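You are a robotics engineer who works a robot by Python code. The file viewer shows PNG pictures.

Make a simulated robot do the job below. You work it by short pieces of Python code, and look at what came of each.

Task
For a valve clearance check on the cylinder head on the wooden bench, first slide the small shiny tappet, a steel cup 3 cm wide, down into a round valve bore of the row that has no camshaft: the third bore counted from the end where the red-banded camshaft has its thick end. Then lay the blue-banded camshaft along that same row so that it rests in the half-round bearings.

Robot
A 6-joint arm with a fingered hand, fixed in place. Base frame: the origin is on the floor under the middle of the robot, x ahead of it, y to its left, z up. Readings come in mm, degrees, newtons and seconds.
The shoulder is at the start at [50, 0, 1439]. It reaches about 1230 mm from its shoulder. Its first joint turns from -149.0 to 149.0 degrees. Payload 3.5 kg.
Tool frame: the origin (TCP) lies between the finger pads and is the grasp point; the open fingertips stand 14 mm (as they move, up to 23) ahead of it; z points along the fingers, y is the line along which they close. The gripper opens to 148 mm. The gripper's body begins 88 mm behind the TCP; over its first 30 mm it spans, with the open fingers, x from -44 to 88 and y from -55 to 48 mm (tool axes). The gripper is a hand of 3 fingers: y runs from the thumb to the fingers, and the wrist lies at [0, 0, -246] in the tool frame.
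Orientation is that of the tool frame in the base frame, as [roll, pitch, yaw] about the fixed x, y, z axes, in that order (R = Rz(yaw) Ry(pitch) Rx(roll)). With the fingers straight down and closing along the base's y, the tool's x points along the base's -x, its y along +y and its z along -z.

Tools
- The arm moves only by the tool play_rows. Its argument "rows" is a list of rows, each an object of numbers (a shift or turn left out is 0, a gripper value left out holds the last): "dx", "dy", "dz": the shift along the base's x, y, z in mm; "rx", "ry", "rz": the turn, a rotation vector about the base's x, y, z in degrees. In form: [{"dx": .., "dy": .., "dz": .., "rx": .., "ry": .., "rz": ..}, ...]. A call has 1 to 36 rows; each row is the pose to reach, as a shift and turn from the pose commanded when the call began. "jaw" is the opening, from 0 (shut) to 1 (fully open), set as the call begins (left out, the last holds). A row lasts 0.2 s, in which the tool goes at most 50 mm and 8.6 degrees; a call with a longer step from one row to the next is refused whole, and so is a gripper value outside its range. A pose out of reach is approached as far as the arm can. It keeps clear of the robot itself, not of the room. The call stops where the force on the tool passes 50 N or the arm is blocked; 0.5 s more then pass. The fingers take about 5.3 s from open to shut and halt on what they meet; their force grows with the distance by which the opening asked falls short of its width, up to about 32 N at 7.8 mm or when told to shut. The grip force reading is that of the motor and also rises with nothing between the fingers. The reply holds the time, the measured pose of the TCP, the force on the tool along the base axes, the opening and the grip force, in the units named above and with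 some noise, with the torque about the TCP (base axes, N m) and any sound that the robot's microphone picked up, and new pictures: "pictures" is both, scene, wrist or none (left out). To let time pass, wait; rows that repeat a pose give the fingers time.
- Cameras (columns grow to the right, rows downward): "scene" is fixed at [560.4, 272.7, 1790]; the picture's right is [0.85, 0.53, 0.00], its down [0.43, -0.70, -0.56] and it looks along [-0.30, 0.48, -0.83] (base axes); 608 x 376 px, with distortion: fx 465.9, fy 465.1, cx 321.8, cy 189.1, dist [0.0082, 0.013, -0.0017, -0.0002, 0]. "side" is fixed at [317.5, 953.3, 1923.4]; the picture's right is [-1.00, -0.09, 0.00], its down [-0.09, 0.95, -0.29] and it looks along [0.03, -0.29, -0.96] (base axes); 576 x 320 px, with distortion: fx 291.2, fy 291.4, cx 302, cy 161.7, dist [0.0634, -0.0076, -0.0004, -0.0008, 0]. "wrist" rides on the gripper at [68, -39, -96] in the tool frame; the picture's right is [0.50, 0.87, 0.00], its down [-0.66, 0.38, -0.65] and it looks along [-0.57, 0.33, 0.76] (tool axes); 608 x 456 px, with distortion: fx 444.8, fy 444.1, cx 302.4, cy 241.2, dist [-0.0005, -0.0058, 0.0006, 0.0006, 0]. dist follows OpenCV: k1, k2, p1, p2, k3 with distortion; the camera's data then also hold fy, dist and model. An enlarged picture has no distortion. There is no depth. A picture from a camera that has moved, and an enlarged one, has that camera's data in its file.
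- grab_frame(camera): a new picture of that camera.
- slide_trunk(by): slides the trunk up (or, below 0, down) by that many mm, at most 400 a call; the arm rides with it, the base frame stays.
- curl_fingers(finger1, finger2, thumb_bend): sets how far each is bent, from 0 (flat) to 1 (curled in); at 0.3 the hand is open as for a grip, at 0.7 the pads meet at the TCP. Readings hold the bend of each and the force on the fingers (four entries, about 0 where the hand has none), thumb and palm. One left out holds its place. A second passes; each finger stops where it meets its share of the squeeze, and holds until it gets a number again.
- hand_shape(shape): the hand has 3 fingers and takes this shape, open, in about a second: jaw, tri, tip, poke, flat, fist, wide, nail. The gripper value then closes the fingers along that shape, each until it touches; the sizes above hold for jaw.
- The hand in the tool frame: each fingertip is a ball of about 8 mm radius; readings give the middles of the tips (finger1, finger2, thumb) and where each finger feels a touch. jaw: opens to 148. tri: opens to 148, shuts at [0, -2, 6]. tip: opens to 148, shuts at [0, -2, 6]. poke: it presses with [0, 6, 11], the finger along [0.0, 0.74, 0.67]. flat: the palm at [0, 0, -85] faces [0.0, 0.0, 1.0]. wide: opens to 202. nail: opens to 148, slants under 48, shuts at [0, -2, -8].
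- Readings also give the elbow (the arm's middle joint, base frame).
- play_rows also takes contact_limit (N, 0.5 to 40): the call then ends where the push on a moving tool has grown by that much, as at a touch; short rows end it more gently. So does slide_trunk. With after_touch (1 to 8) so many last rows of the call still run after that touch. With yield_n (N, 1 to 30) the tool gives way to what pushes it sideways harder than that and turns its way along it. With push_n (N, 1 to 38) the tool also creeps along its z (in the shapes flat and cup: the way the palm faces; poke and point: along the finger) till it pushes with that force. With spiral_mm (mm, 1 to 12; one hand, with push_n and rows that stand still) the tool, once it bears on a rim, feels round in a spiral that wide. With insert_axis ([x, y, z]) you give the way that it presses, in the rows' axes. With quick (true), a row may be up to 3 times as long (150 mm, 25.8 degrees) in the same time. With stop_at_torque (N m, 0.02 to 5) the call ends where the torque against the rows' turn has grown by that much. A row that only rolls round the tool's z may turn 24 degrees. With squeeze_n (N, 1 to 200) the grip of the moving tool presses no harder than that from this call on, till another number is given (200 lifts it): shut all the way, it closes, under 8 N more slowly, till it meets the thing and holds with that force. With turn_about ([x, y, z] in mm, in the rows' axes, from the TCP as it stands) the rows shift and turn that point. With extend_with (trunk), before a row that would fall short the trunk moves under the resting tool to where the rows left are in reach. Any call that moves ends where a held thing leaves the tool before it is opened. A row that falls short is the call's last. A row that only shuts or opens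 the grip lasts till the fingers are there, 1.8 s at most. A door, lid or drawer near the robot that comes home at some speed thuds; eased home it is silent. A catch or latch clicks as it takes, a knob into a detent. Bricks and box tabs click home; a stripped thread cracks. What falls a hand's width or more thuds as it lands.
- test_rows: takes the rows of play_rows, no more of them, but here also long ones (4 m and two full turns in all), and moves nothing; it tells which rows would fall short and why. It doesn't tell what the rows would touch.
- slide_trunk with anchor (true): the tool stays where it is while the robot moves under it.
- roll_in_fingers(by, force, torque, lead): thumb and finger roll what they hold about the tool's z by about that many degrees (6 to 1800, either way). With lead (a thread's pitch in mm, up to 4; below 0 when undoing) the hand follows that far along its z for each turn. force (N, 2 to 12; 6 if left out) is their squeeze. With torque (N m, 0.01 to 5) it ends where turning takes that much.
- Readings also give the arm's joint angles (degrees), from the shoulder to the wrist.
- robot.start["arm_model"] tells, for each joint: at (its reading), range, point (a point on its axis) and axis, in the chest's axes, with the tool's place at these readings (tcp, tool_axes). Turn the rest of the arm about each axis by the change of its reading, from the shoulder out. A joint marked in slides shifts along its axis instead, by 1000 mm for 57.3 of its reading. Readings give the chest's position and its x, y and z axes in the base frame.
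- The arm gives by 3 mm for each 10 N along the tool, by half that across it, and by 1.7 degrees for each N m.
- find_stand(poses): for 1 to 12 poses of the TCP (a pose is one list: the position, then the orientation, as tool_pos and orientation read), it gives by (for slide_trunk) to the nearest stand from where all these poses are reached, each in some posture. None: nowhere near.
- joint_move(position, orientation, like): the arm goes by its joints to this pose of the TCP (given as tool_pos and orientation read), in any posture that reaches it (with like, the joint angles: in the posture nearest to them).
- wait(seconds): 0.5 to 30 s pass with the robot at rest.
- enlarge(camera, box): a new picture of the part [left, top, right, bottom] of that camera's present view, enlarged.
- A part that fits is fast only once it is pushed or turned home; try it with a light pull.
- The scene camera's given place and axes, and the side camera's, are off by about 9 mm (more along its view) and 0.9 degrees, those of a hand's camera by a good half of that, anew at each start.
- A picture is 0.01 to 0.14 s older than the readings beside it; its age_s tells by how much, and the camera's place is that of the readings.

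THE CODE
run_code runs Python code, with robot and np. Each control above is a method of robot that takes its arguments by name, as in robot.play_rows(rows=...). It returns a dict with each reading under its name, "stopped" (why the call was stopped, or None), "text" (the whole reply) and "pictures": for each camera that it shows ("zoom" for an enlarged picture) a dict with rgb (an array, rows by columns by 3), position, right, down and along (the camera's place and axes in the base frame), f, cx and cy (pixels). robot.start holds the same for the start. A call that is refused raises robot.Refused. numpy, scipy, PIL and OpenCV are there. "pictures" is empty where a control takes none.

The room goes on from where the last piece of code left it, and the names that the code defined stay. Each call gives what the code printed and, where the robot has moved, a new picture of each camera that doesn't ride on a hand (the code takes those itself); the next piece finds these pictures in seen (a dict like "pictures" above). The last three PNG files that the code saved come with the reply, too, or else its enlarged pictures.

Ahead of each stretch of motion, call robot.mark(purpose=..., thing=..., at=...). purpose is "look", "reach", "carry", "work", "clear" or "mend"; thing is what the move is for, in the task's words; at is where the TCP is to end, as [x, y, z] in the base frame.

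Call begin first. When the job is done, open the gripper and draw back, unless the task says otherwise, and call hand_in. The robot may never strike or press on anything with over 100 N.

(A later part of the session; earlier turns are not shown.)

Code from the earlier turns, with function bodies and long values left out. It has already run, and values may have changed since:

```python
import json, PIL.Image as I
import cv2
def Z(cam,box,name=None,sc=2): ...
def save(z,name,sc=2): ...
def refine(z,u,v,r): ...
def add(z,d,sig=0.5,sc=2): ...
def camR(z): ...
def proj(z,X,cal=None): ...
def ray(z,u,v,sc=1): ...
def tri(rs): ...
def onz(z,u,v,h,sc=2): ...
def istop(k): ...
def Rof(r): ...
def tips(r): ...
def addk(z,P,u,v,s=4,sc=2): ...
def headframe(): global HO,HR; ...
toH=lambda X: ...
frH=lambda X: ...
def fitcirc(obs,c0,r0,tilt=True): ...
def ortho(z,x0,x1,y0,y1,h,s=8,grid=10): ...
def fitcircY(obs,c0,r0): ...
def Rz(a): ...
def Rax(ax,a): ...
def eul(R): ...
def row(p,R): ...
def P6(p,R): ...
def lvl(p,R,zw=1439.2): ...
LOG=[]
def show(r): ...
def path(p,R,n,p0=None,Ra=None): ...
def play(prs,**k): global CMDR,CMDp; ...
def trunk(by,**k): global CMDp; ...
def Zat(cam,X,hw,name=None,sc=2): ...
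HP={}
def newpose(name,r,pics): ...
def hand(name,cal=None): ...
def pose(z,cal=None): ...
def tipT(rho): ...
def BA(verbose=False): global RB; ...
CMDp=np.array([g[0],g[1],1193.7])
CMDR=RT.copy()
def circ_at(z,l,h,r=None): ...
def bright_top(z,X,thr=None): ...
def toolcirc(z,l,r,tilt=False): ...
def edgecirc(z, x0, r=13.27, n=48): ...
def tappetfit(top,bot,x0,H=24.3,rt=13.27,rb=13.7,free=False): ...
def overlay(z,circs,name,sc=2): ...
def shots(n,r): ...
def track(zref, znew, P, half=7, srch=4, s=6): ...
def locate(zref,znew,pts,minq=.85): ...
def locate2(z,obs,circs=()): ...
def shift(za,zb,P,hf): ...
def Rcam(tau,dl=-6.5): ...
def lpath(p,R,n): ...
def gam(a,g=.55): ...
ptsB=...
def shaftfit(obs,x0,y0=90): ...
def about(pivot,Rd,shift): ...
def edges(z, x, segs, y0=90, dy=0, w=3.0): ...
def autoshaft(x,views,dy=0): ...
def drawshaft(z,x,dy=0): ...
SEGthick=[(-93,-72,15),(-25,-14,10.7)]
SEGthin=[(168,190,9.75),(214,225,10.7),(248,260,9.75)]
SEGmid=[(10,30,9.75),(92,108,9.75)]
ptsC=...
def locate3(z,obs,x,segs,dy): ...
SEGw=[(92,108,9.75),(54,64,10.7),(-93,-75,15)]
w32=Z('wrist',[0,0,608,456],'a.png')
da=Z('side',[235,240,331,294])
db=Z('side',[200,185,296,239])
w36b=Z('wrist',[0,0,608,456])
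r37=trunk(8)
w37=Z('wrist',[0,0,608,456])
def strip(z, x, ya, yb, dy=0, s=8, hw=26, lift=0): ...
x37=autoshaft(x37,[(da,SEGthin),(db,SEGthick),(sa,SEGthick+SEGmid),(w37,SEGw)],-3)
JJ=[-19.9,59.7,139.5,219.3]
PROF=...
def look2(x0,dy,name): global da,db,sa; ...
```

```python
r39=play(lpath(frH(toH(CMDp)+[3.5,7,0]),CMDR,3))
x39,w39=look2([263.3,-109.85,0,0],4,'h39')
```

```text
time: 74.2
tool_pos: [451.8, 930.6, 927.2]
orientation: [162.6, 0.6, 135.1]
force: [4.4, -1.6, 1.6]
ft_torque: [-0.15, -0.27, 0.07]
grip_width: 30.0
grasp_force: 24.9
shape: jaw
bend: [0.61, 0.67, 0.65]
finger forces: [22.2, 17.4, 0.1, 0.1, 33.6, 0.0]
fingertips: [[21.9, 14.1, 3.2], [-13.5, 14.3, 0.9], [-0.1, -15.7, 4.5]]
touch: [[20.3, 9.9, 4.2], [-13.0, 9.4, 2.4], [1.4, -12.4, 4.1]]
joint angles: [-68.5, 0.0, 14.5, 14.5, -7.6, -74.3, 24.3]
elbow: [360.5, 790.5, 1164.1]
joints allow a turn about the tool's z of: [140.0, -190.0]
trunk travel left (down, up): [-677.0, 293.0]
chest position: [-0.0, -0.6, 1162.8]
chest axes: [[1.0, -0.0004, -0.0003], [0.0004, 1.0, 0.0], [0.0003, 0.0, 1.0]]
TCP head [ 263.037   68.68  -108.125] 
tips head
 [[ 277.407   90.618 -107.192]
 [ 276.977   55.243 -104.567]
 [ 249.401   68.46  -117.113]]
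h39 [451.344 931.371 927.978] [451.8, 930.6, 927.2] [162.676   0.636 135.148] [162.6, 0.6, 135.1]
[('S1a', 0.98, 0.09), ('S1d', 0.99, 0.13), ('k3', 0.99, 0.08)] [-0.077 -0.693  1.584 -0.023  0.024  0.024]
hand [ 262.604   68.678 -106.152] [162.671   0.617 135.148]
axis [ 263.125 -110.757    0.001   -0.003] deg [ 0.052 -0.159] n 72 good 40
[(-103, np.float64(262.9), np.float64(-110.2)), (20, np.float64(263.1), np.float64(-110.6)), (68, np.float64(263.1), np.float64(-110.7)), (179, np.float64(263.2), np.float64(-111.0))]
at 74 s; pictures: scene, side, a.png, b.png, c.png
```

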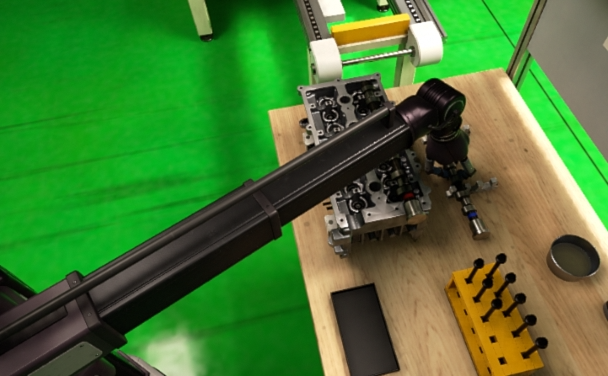

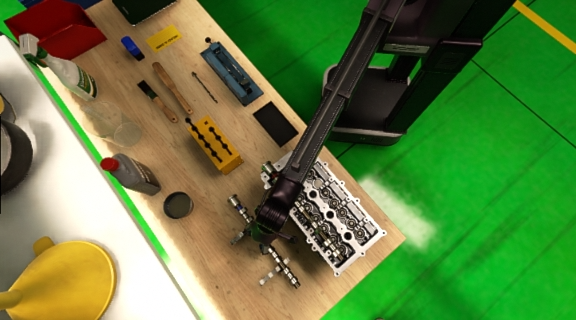

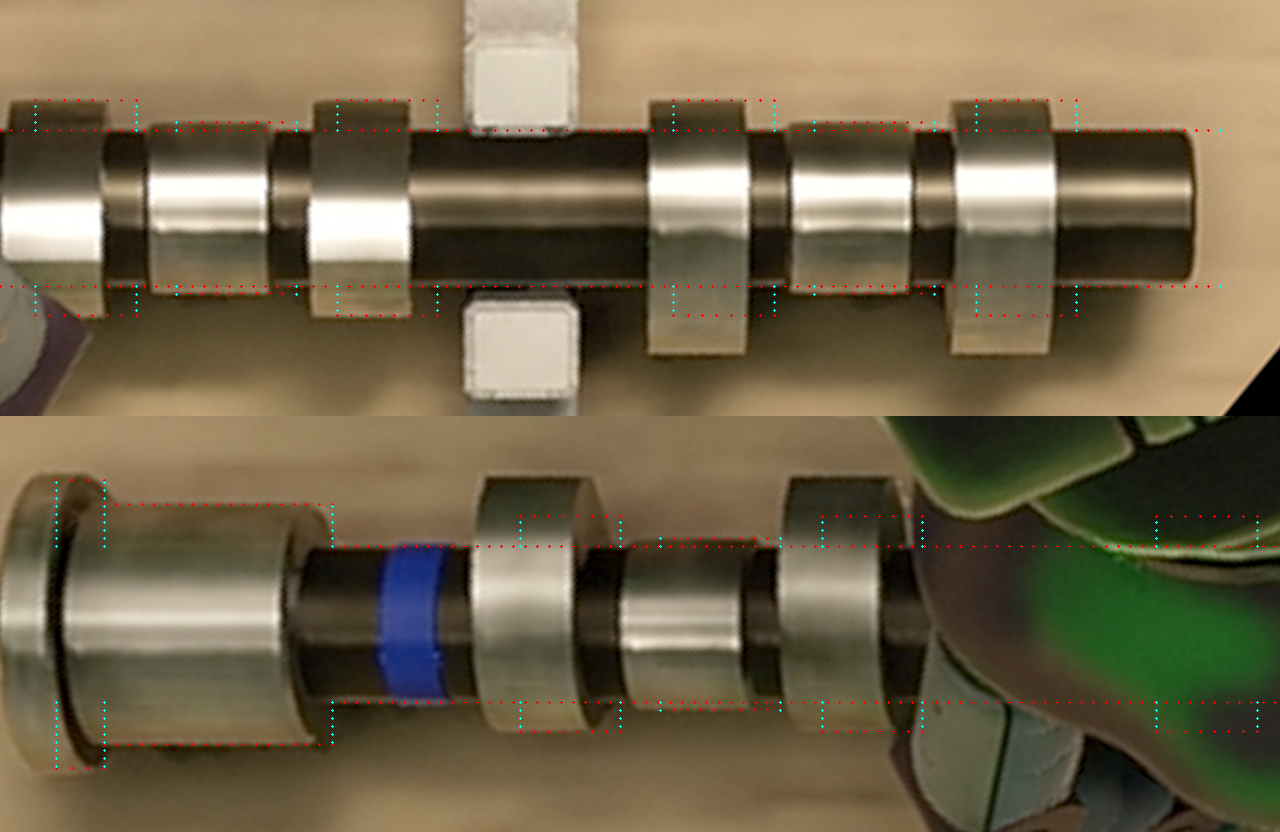

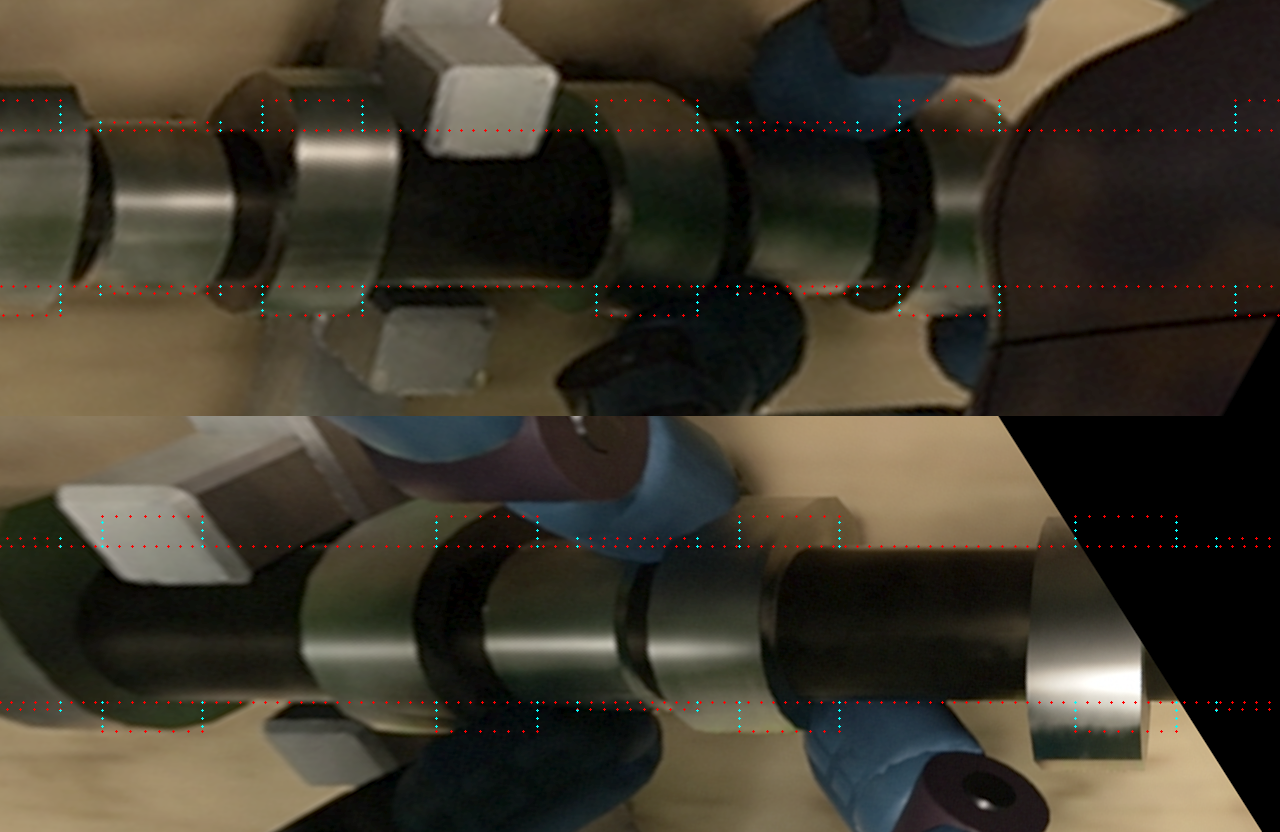

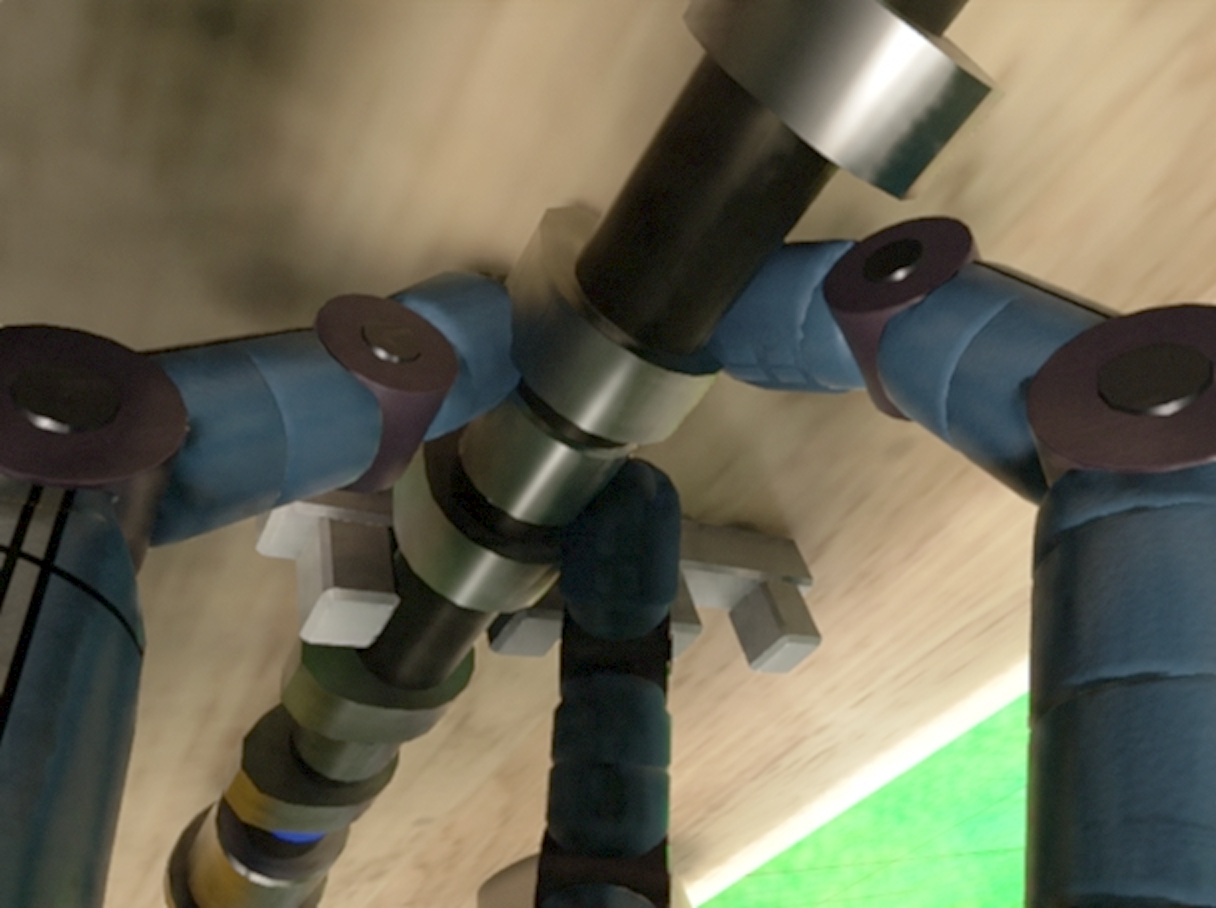

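```python
r40=play(lpath(frH(toH(CMDp)+[1.5,4,0]),CMDR,2))
x40,w40=look2([263.3,-109.85,0,0],4.5,'h40')
```

```text
time: 75.2
tool_pos: [448.2, 934.7, 928.2]
orientation: [162.7, 0.6, 135.1]
force: [3.4, -1.3, 1.4]
ft_torque: [-0.18, -0.23, 0.08]
grip_width: 30.0
grasp_force: 24.5
shape: jaw
bend: [0.61, 0.67, 0.65]
finger forces: [22.1, 17.2, 0.0, 0.0, 34.3, 0.0]
fingertips: [[21.9, 14.1, 3.2], [-13.5, 14.3, 0.9], [-0.1, -15.7, 4.5]]
touch: [[20.0, 9.4, 4.2], [-13.0, 9.5, 2.1], [1.1, -12.9, 4.0]]
joint angles: [-68.7, 0.0, 14.6, 14.6, -7.6, -74.4, 24.5]
elbow: [360.4, 792.5, 1160.8]
joints allow a turn about the tool's z of: [140.0, -190.0]
trunk travel left (down, up): [-677.0, 293.0]
chest position: [-0.2, -0.6, 1162.8]
chest axes: [[1.0, 0.0003, -0.0001], [-0.0003, 1.0, 0.0001], [0.0001, -0.0001, 1.0]]
TCP head [ 263.389   74.125 -107.125] 
tips head
 [[ 277.761   96.063 -106.217]
 [ 277.336   60.688 -103.591]
 [ 249.738   73.905 -116.089]]
h40 [448.186 934.539 929.385] [448.2, 934.7, 928.2] [162.713   0.51  135.196] [162.7, 0.6, 135.1]
[('S1a', 0.98, 0.07), ('S1d', 0.98, 0.25), ('k1', 0.85, 0.44), ('k3', 0.93, 2.65)] [ 0.073 -0.283  0.424 -0.04   0.023  0.067]
hand [ 263.179   73.82  -106.109] [162.751   0.566 135.215]
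axis [ 263.671 -111.37     0.008   -0.004] deg [ 0.442 -0.237] n 72 good 46
[(-103, np.float64(262.2), np.float64(-110.6)), (20, np.float64(263.1), np.float64(-111.1)), (68, np.float64(263.5), np.float64(-111.3)), (179, np.float64(264.4), np.float64(-111.7))]
at 75 s; pictures: scene, side, a.png, b.png, c.png
```

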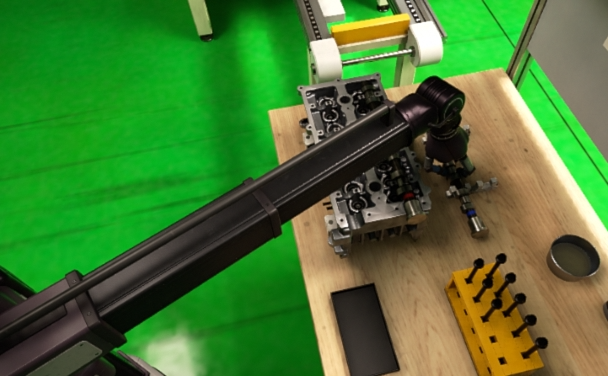

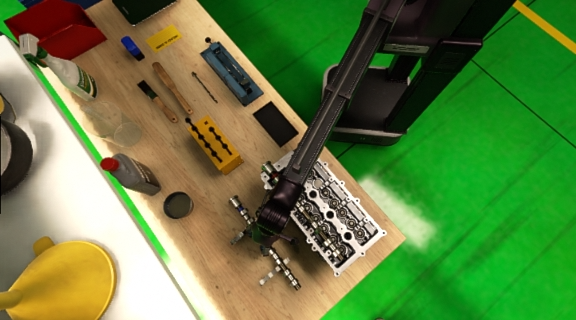

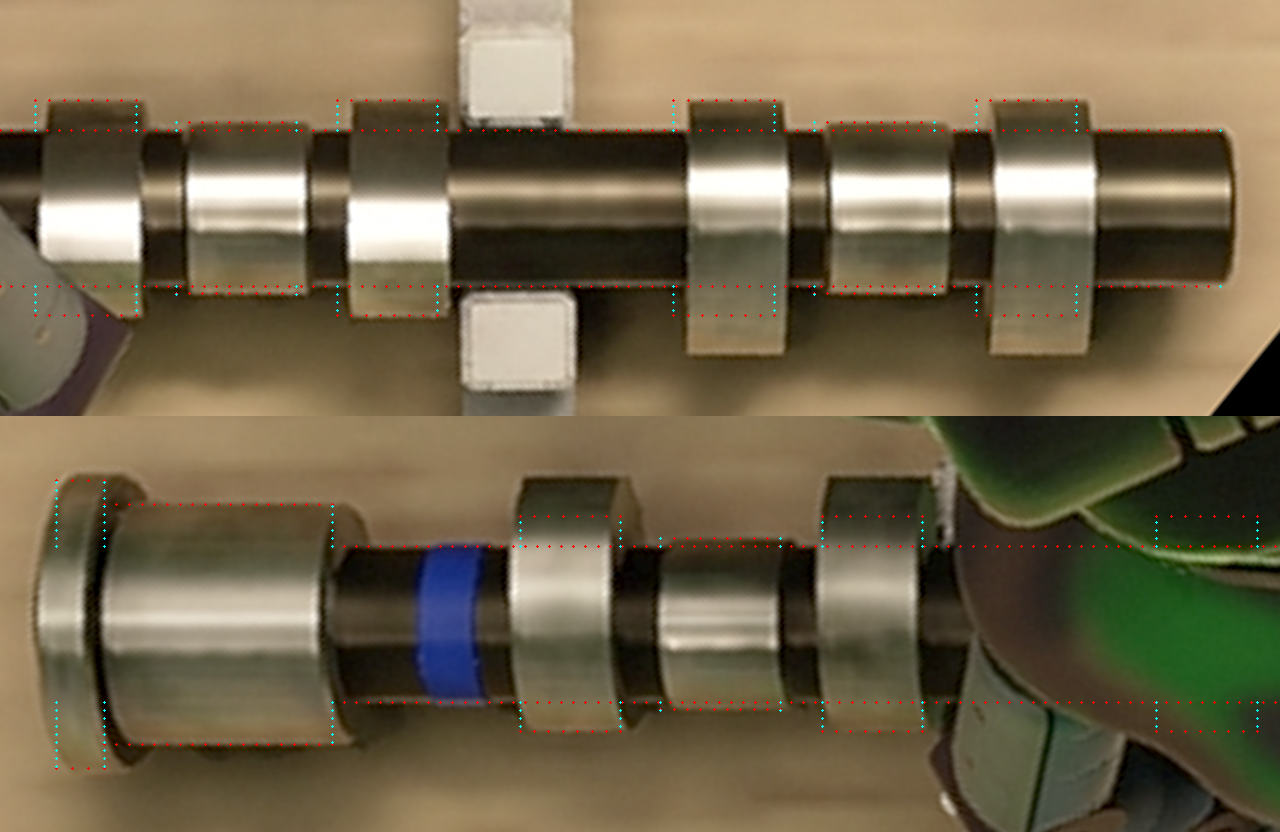

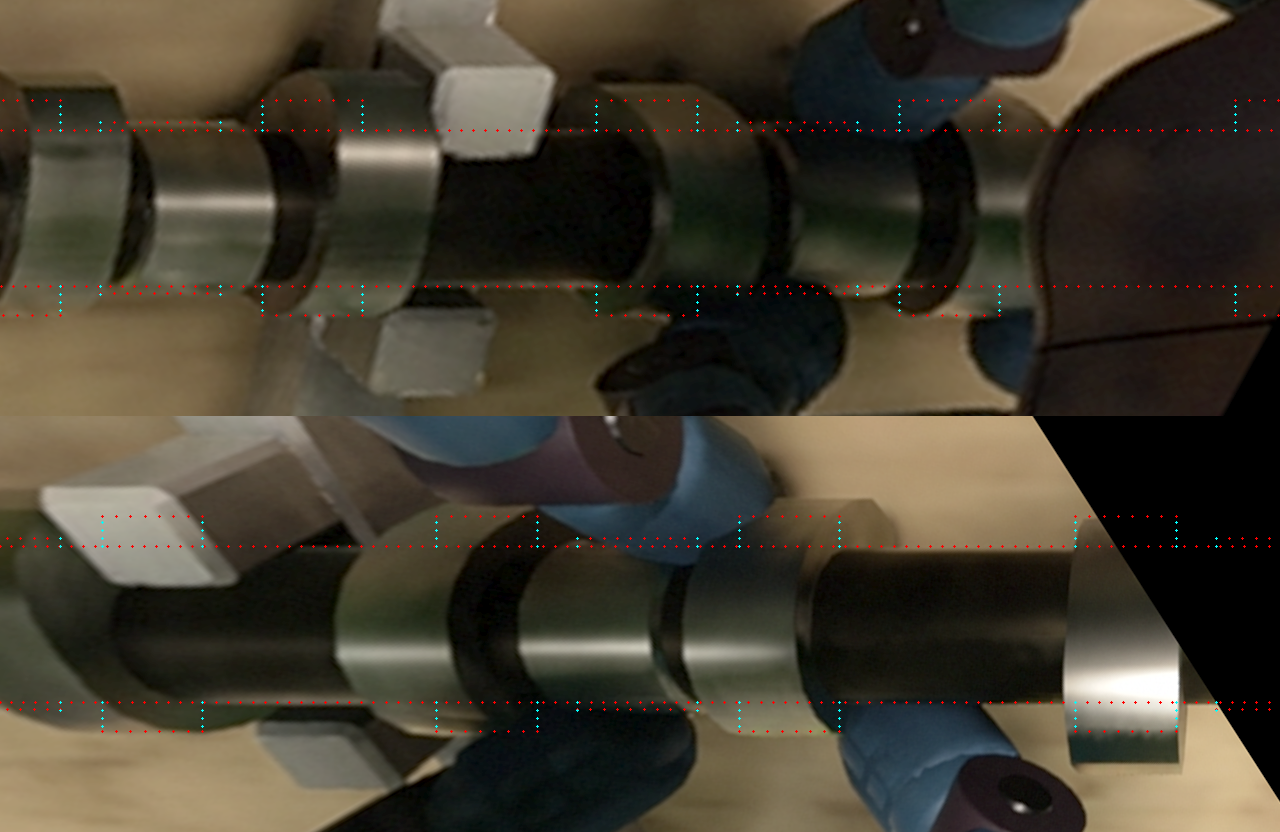

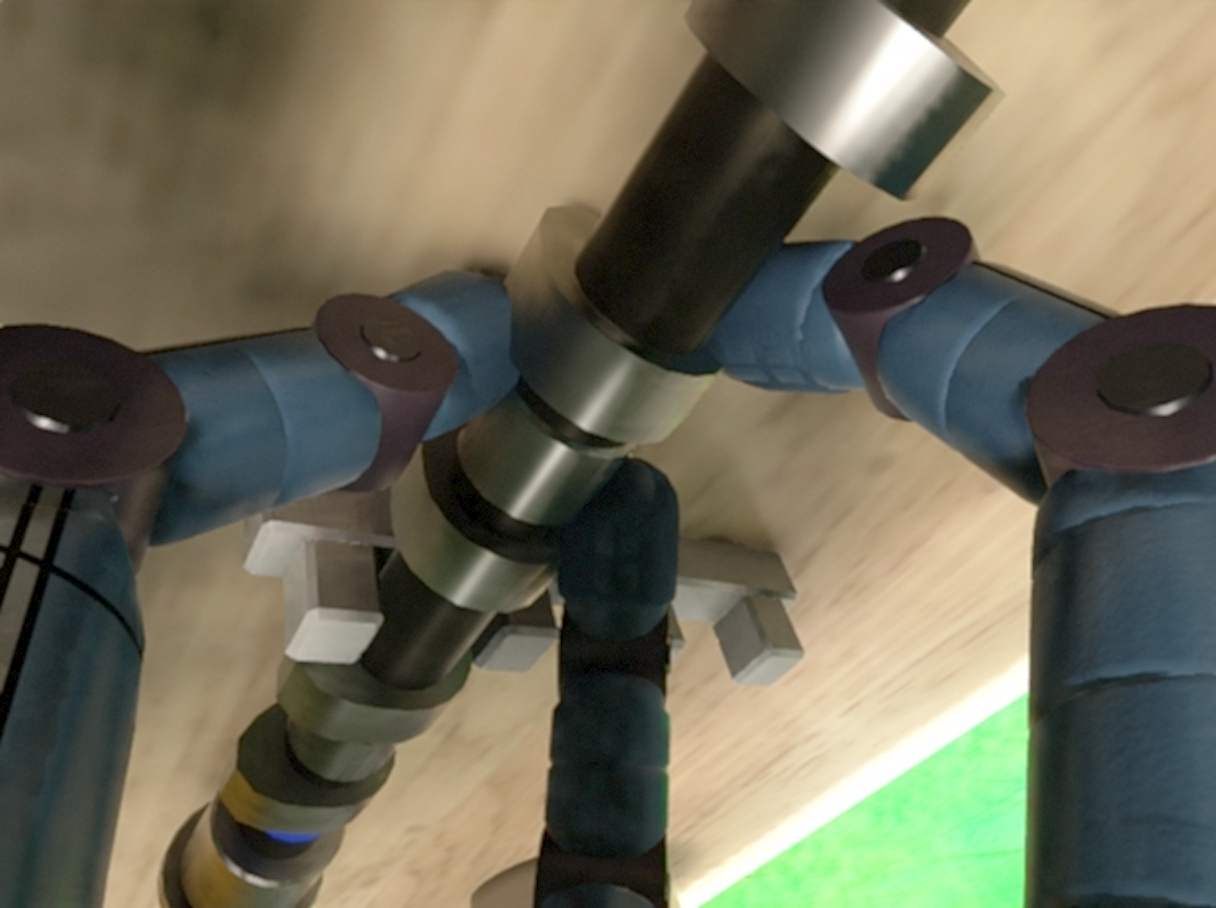

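```python
r41=show(robot.curl_fingers(finger1=0.569,finger2=0.66,thumb_bend=0.56))
if r41['finger forces'][4]<1 and r41['bend'][2]<0.6:
    r42=play(lpath(frH([275,74.7,-108.2]),Rcam(-17,4),3),squeeze_n=20)
x42,w42=look2([263.3,-109.85,0,0],5.9,'h42')
```

```text
time: 76.6
tool_pos: [447.6, 936.8, 927.1]
orientation: [162.8, 0.0, 135.0]
force: [4.0, 3.8, 0.8]
mean force: [2.65, 1.28, 1.54]
ft_torque: [-0.02, -0.01, 0.06]
grip_width: 42.5
grasp_force: 2.4
shape: fingers
bend: [0.57, 0.67, 0.56]
finger forces: [0.0, 5.6, 0.0, 0.0, 0.0, 0.1]
fingertips: [[27.8, 17.2, 3.9], [-12.1, 13.4, 0.7], [0.3, -32.4, 5.5]]
touch: [-, [-11.5, 7.0, 2.5], -]
joint angles: [-68.6, 0.0, 14.6, 14.6, -7.1, -74.1, 24.6]
elbow: [361.2, 793.0, 1162.7]
trunk travel left (down, up): [-677.0, 293.0]
chest position: [-0.1, -0.2, 1162.8]
chest axes: [[1.0, -0.0002, -0.0002], [0.0002, 1.0, -0.0003], [0.0002, 0.0003, 1.0]]
TCP head [ 264.45    76.034 -108.225] 
tips head
 [[ 282.029  103.837 -106.865]
 [ 277.459   63.936 -104.931]
 [ 235.125   76.329 -123.06 ]]
time: 77.9
tool_pos: [453.9, 941.3, 927.6]
orientation: [162.8, 1.0, 138.8]
force: [0.0, -0.1, 0.0]
ft_torque: [-0.02, 0.04, 0.0]
grip_width: 43.9
grasp_force: 0.6
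shape: fingers
bend: [0.56, 0.68, 0.56]
finger forces: [0.1, 0.2, 0.1, 0.0, 0.0, 0.0]
fingertips: [[29.1, 16.8, 5.5], [-10.5, 9.1, 2.6], [0.3, -32.4, 5.5]]
joint angles: [-68.3, 0.0, 14.8, 14.8, -6.8, -74.2, 20.3]
elbow: [365.7, 796.5, 1164.2]
joints allow a turn about the tool's z of: [150.0, -190.0]
trunk travel left (down, up): [-677.0, 293.0]
chest position: [-0.4, -0.3, 1162.6]
chest axes: [[1.0, 0.0002, 0.0], [-0.0002, 1.0, -0.0002], [0.0, 0.0002, 1.0]]
TCP head [ 272.087   74.763 -107.725] 
tips head
 [[ 287.79   104.963 -108.519]
 [ 282.225   64.92  -107.335]
 [ 242.824   72.855 -122.563]]
h42 [454.728 940.641 927.657] [453.9, 941.3, 927.6] [162.786   0.889 138.823] [162.8, 1.0, 138.8]
[('S1a', 0.96, 0.56), ('S1d', 0.95, 0.19), ('k1', 0.97, 0.11)] [-0.256 -1.385  0.842 -0.031  0.026  0.055]
hand [ 270.987   73.439 -106.855] [162.833   0.945 138.867]
axis [ 263.133 -110.919    0.001   -0.004] deg [ 0.075 -0.211] n 71 good 46
[(-103, np.float64(262.9), np.float64(-110.2)), (20, np.float64(263.0), np.float64(-110.7)), (68, np.float64(263.1), np.float64(-110.8)), (179, np.float64(263.3), np.float64(-111.2))]
at 78 s; pictures: scene, side, a.png, b.png, c.png
```

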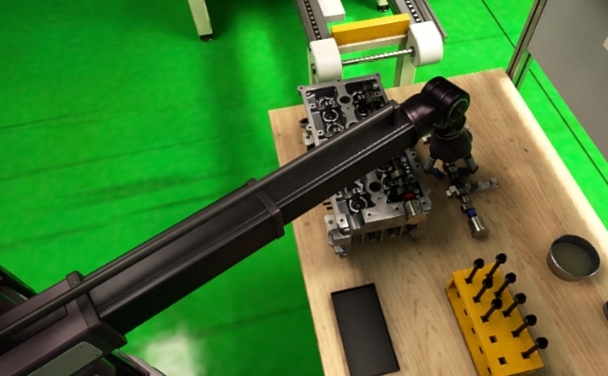

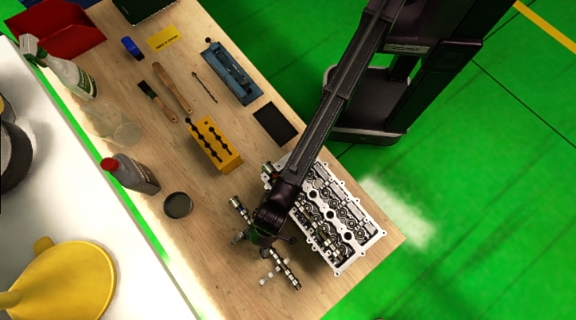

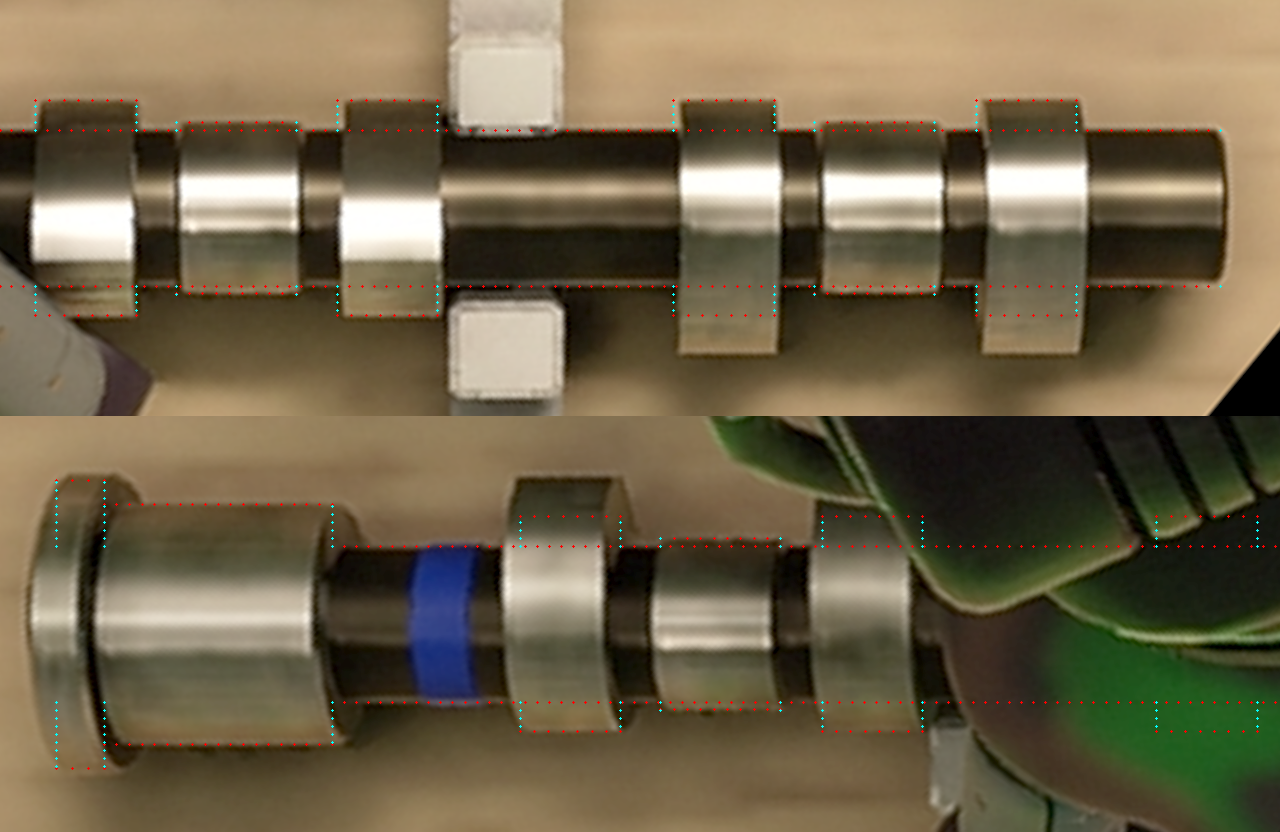

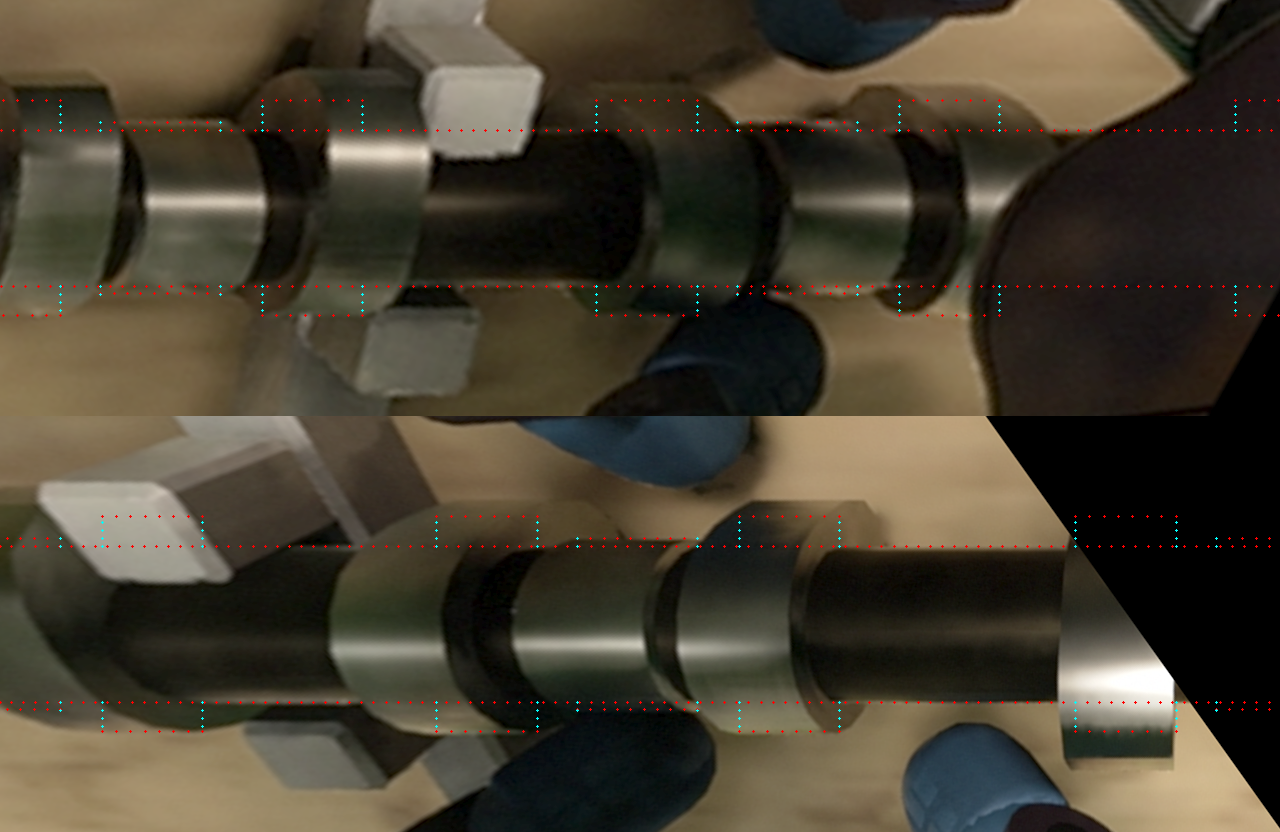

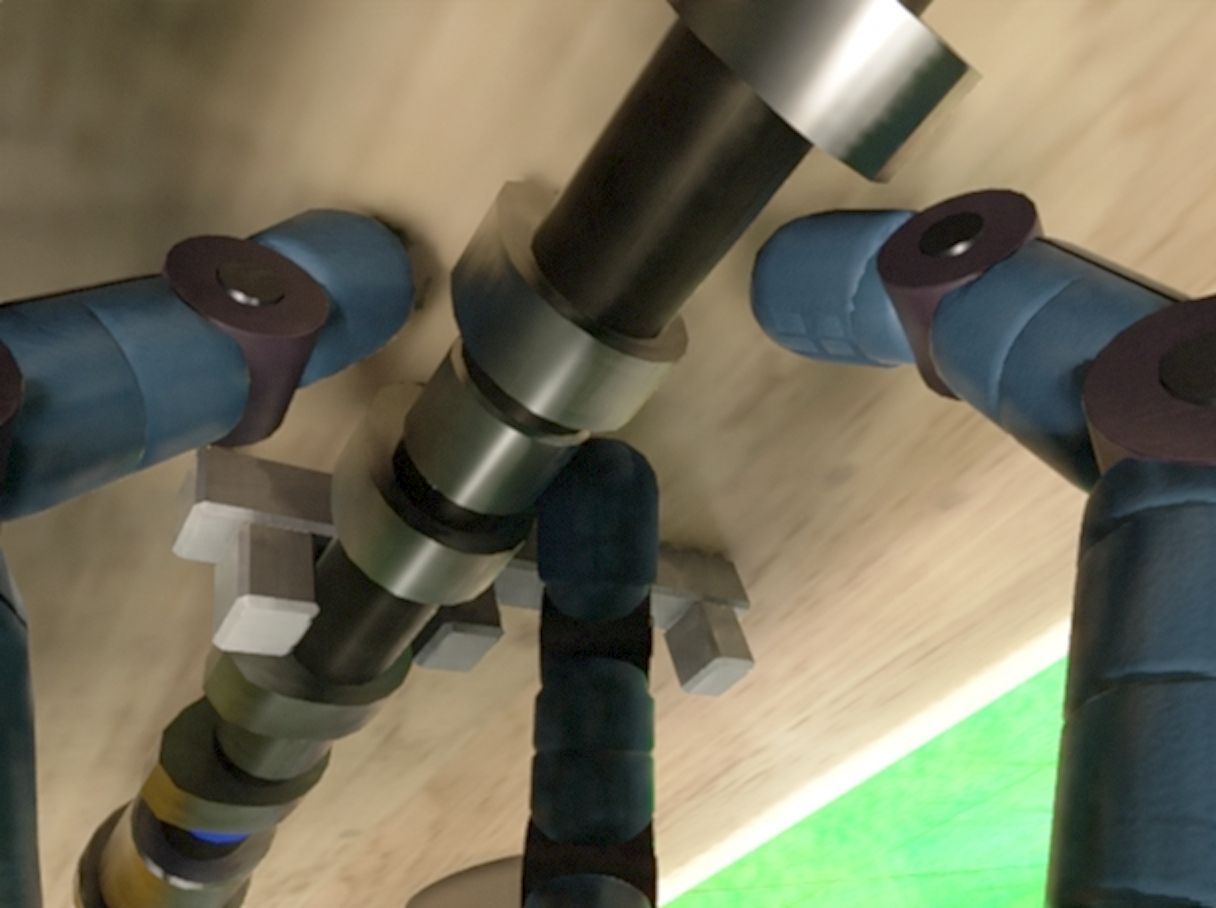

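```python
r43=show(robot.curl_fingers(finger1=0.569,finger2=0.569,thumb_bend=0.56))
x43,w43=look2([263.3,-109.85,0,0],6.1,'h43')
```

```text
time: 78.9
tool_pos: [455.1, 939.1, 926.6]
orientation: [162.9, 1.0, 138.8]
force: [0.0, -0.3, -0.1]
mean force: [0.24, 0.14, 0.0]
ft_torque: [-0.01, 0.01, -0.02]
grip_width: 44.7
grasp_force: 0.0
shape: fingers
bend: [0.56, 0.56, 0.56]
finger forces: [0.1, 0.1, 0.0, 0.0, 0.0, 0.0]
fingertips: [[29.8, 17.5, 6.2], [-29.3, 16.1, 6.1], [-0.1, -33.7, 5.7]]
joint angles: [-68.2, 0.0, 14.8, 14.8, -6.7, -74.2, 20.3]
elbow: [365.7, 796.5, 1164.2]
trunk travel left (down, up): [-677.0, 293.0]
chest position: [-0.4, -0.3, 1162.6]
chest axes: [[1.0, -0.0001, 0.0001], [0.0001, 1.0, -0.0002], [-0.0001, 0.0002, 1.0]]
TCP head [ 271.38    72.358 -108.725] 
tips head
 [[ 287.91   103.307 -110.025]
 [ 290.471   44.25  -109.31 ]
 [ 240.938   69.962 -124.078]]
h43 [455.773 939.532 927.359] [455.1, 939.1, 926.6] [162.947   0.878 138.793] [162.9, 1.0, 138.8]
[('S1a', 0.95, 0.62), ('S1d', 0.98, 0.2), ('k1', 0.98, 0.08), ('k3', 0.89, 6.1)] [-0.743 -0.433  1.558 -0.019  0.013  0.036]
hand [ 270.938   72.492 -106.788] [162.946   0.941 138.833]
axis [ 263.112 -110.574    0.001   -0.003] deg [ 0.075 -0.177] n 72 good 49
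[(-103, np.float64(262.9), np.float64(-110.0)), (20, np.float64(263.0), np.float64(-110.4)), (68, np.float64(263.1), np.float64(-110.5)), (179, np.float64(263.2), np.float64(-110.8))]
at 79 s; pictures: scene, side, a.png, b.png, c.png
```

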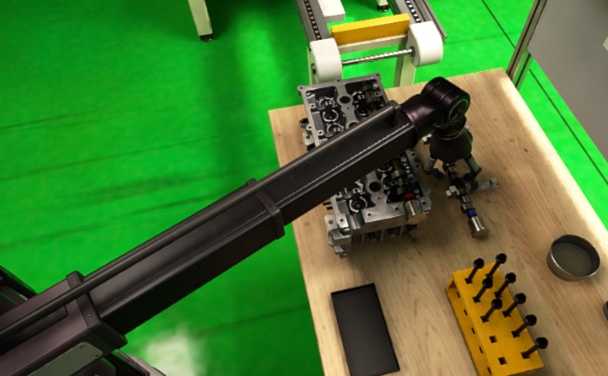

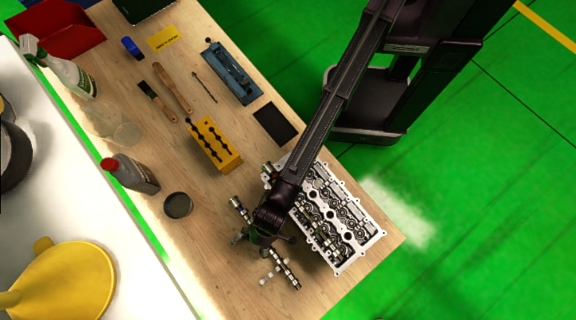

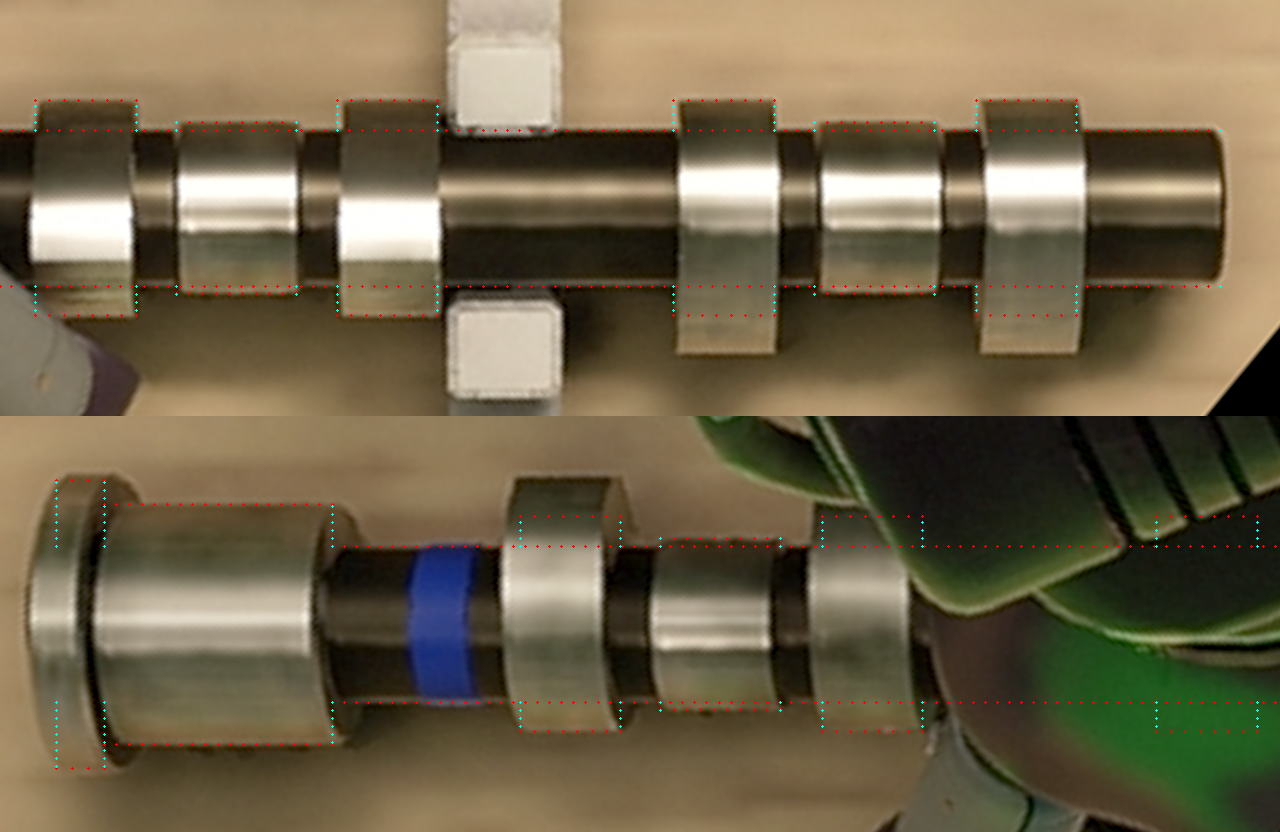

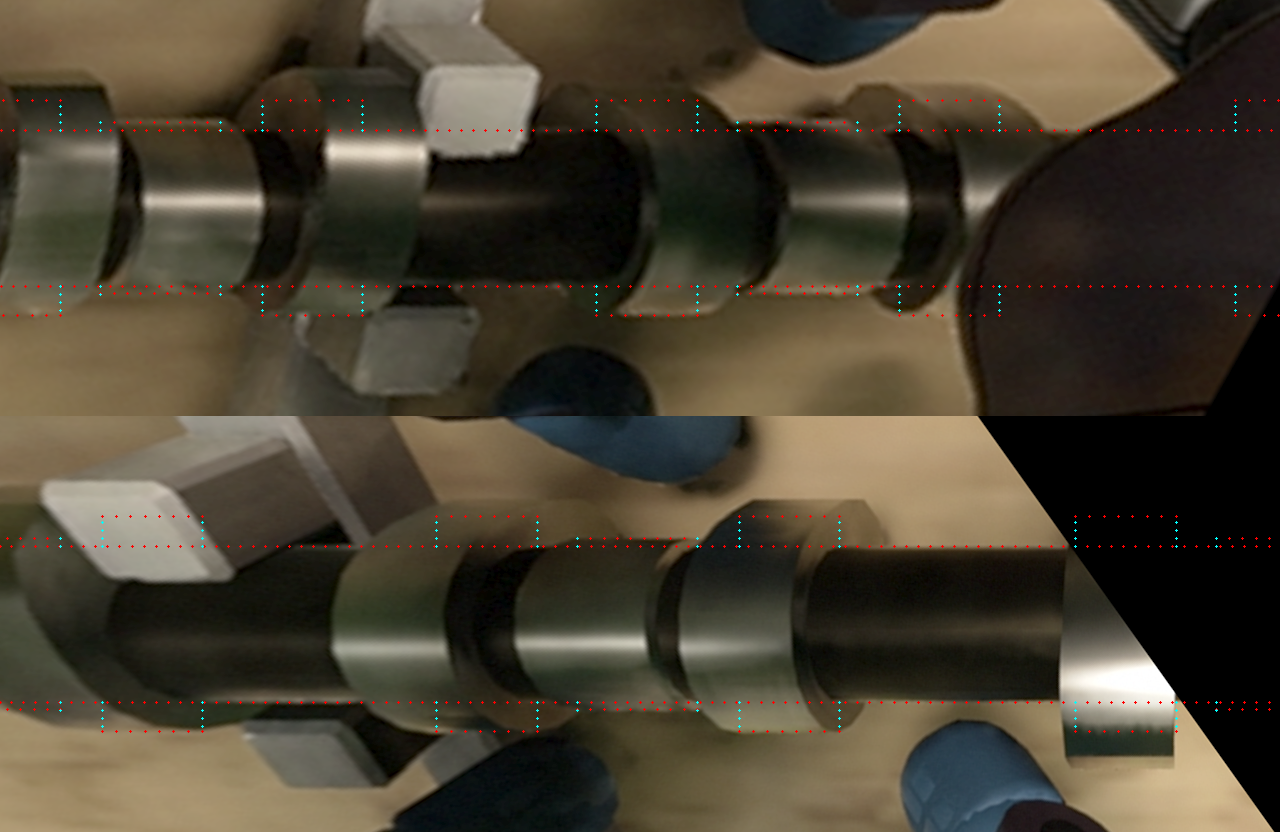

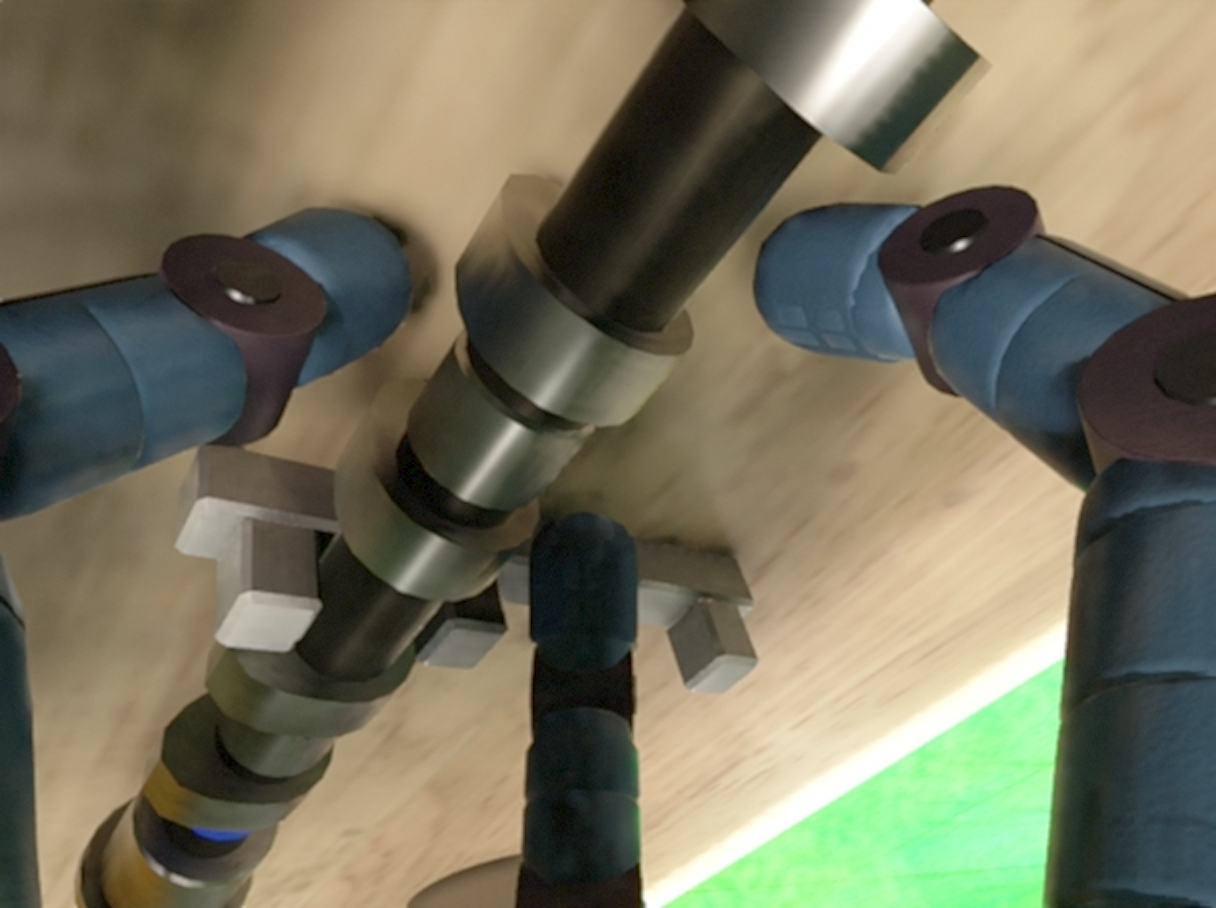

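```python
r44=play(lpath(frH([262.3,73.7,-109.3]),Rcam(-16,5.2),3))
x44,w44=look2([263.3,-109.85,0,0],6.3,'h44')
```

```text
time: 80.1
tool_pos: [447.7, 931.8, 925.1]
orientation: [163.3, 1.3, 139.8]
force: [2.9, 4.0, 0.6]
ft_torque: [0.03, 0.04, -0.06]
grip_width: 45.8
grasp_force: 2.4
shape: fingers
bend: [0.55, 0.56, 0.56]
finger forces: [3.6, 1.6, 0.1, 0.1, 0.0, 0.0]
fingertips: [[29.9, 17.9, 6.3], [-29.2, 19.5, 6.4], [-0.1, -33.7, 5.7]]
touch: [[31.4, 14.3, 3.8], [-28.3, 10.8, 5.0], -]
joint angles: [-68.4, 0.0, 14.5, 14.5, -6.6, -74.6, 19.3]
elbow: [361.7, 790.1, 1160.9]
joints allow a turn about the tool's z of: [150.0, -190.0]
trunk travel left (down, up): [-677.0, 293.0]
chest position: [1.8, 0.5, 1160.6]
chest axes: [[1.0, -0.0001, -0.0002], [0.0001, 1.0, -0.0004], [0.0002, 0.0004, 1.0]]
TCP head [ 260.985   72.427 -110.225] 
tips head
 [[ 277.37   103.783 -111.794]
 [ 283.878   45.046 -110.089]
 [ 230.49    69.416 -125.363]]
h44 [448.468 932.126 926.092] [447.7, 931.8, 925.1] [163.373   1.222 139.914] [163.3, 1.3, 139.8]
[('S1a', 0.98, 0.4), ('S1d', 0.98, 0.31), ('k1', 0.98, 0.27), ('k3', 0.98, 0.06)] [ 0.093 -0.724  1.349 -0.024  0.014  0.084]
hand [ 260.926   71.693 -108.381] [163.364   1.265 139.942]
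axis [ 263.05  -110.112    0.       0.003] deg [0.02  0.147] n 71 good 43
[(-103, np.float64(263.0), np.float64(-110.6)), (20, np.float64(263.0), np.float64(-110.3)), (68, np.float64(263.0), np.float64(-110.2)), (179, np.float64(263.1), np.float64(-109.9))]
at 80 s; pictures: scene, side, a.png, b.png, c.png
```

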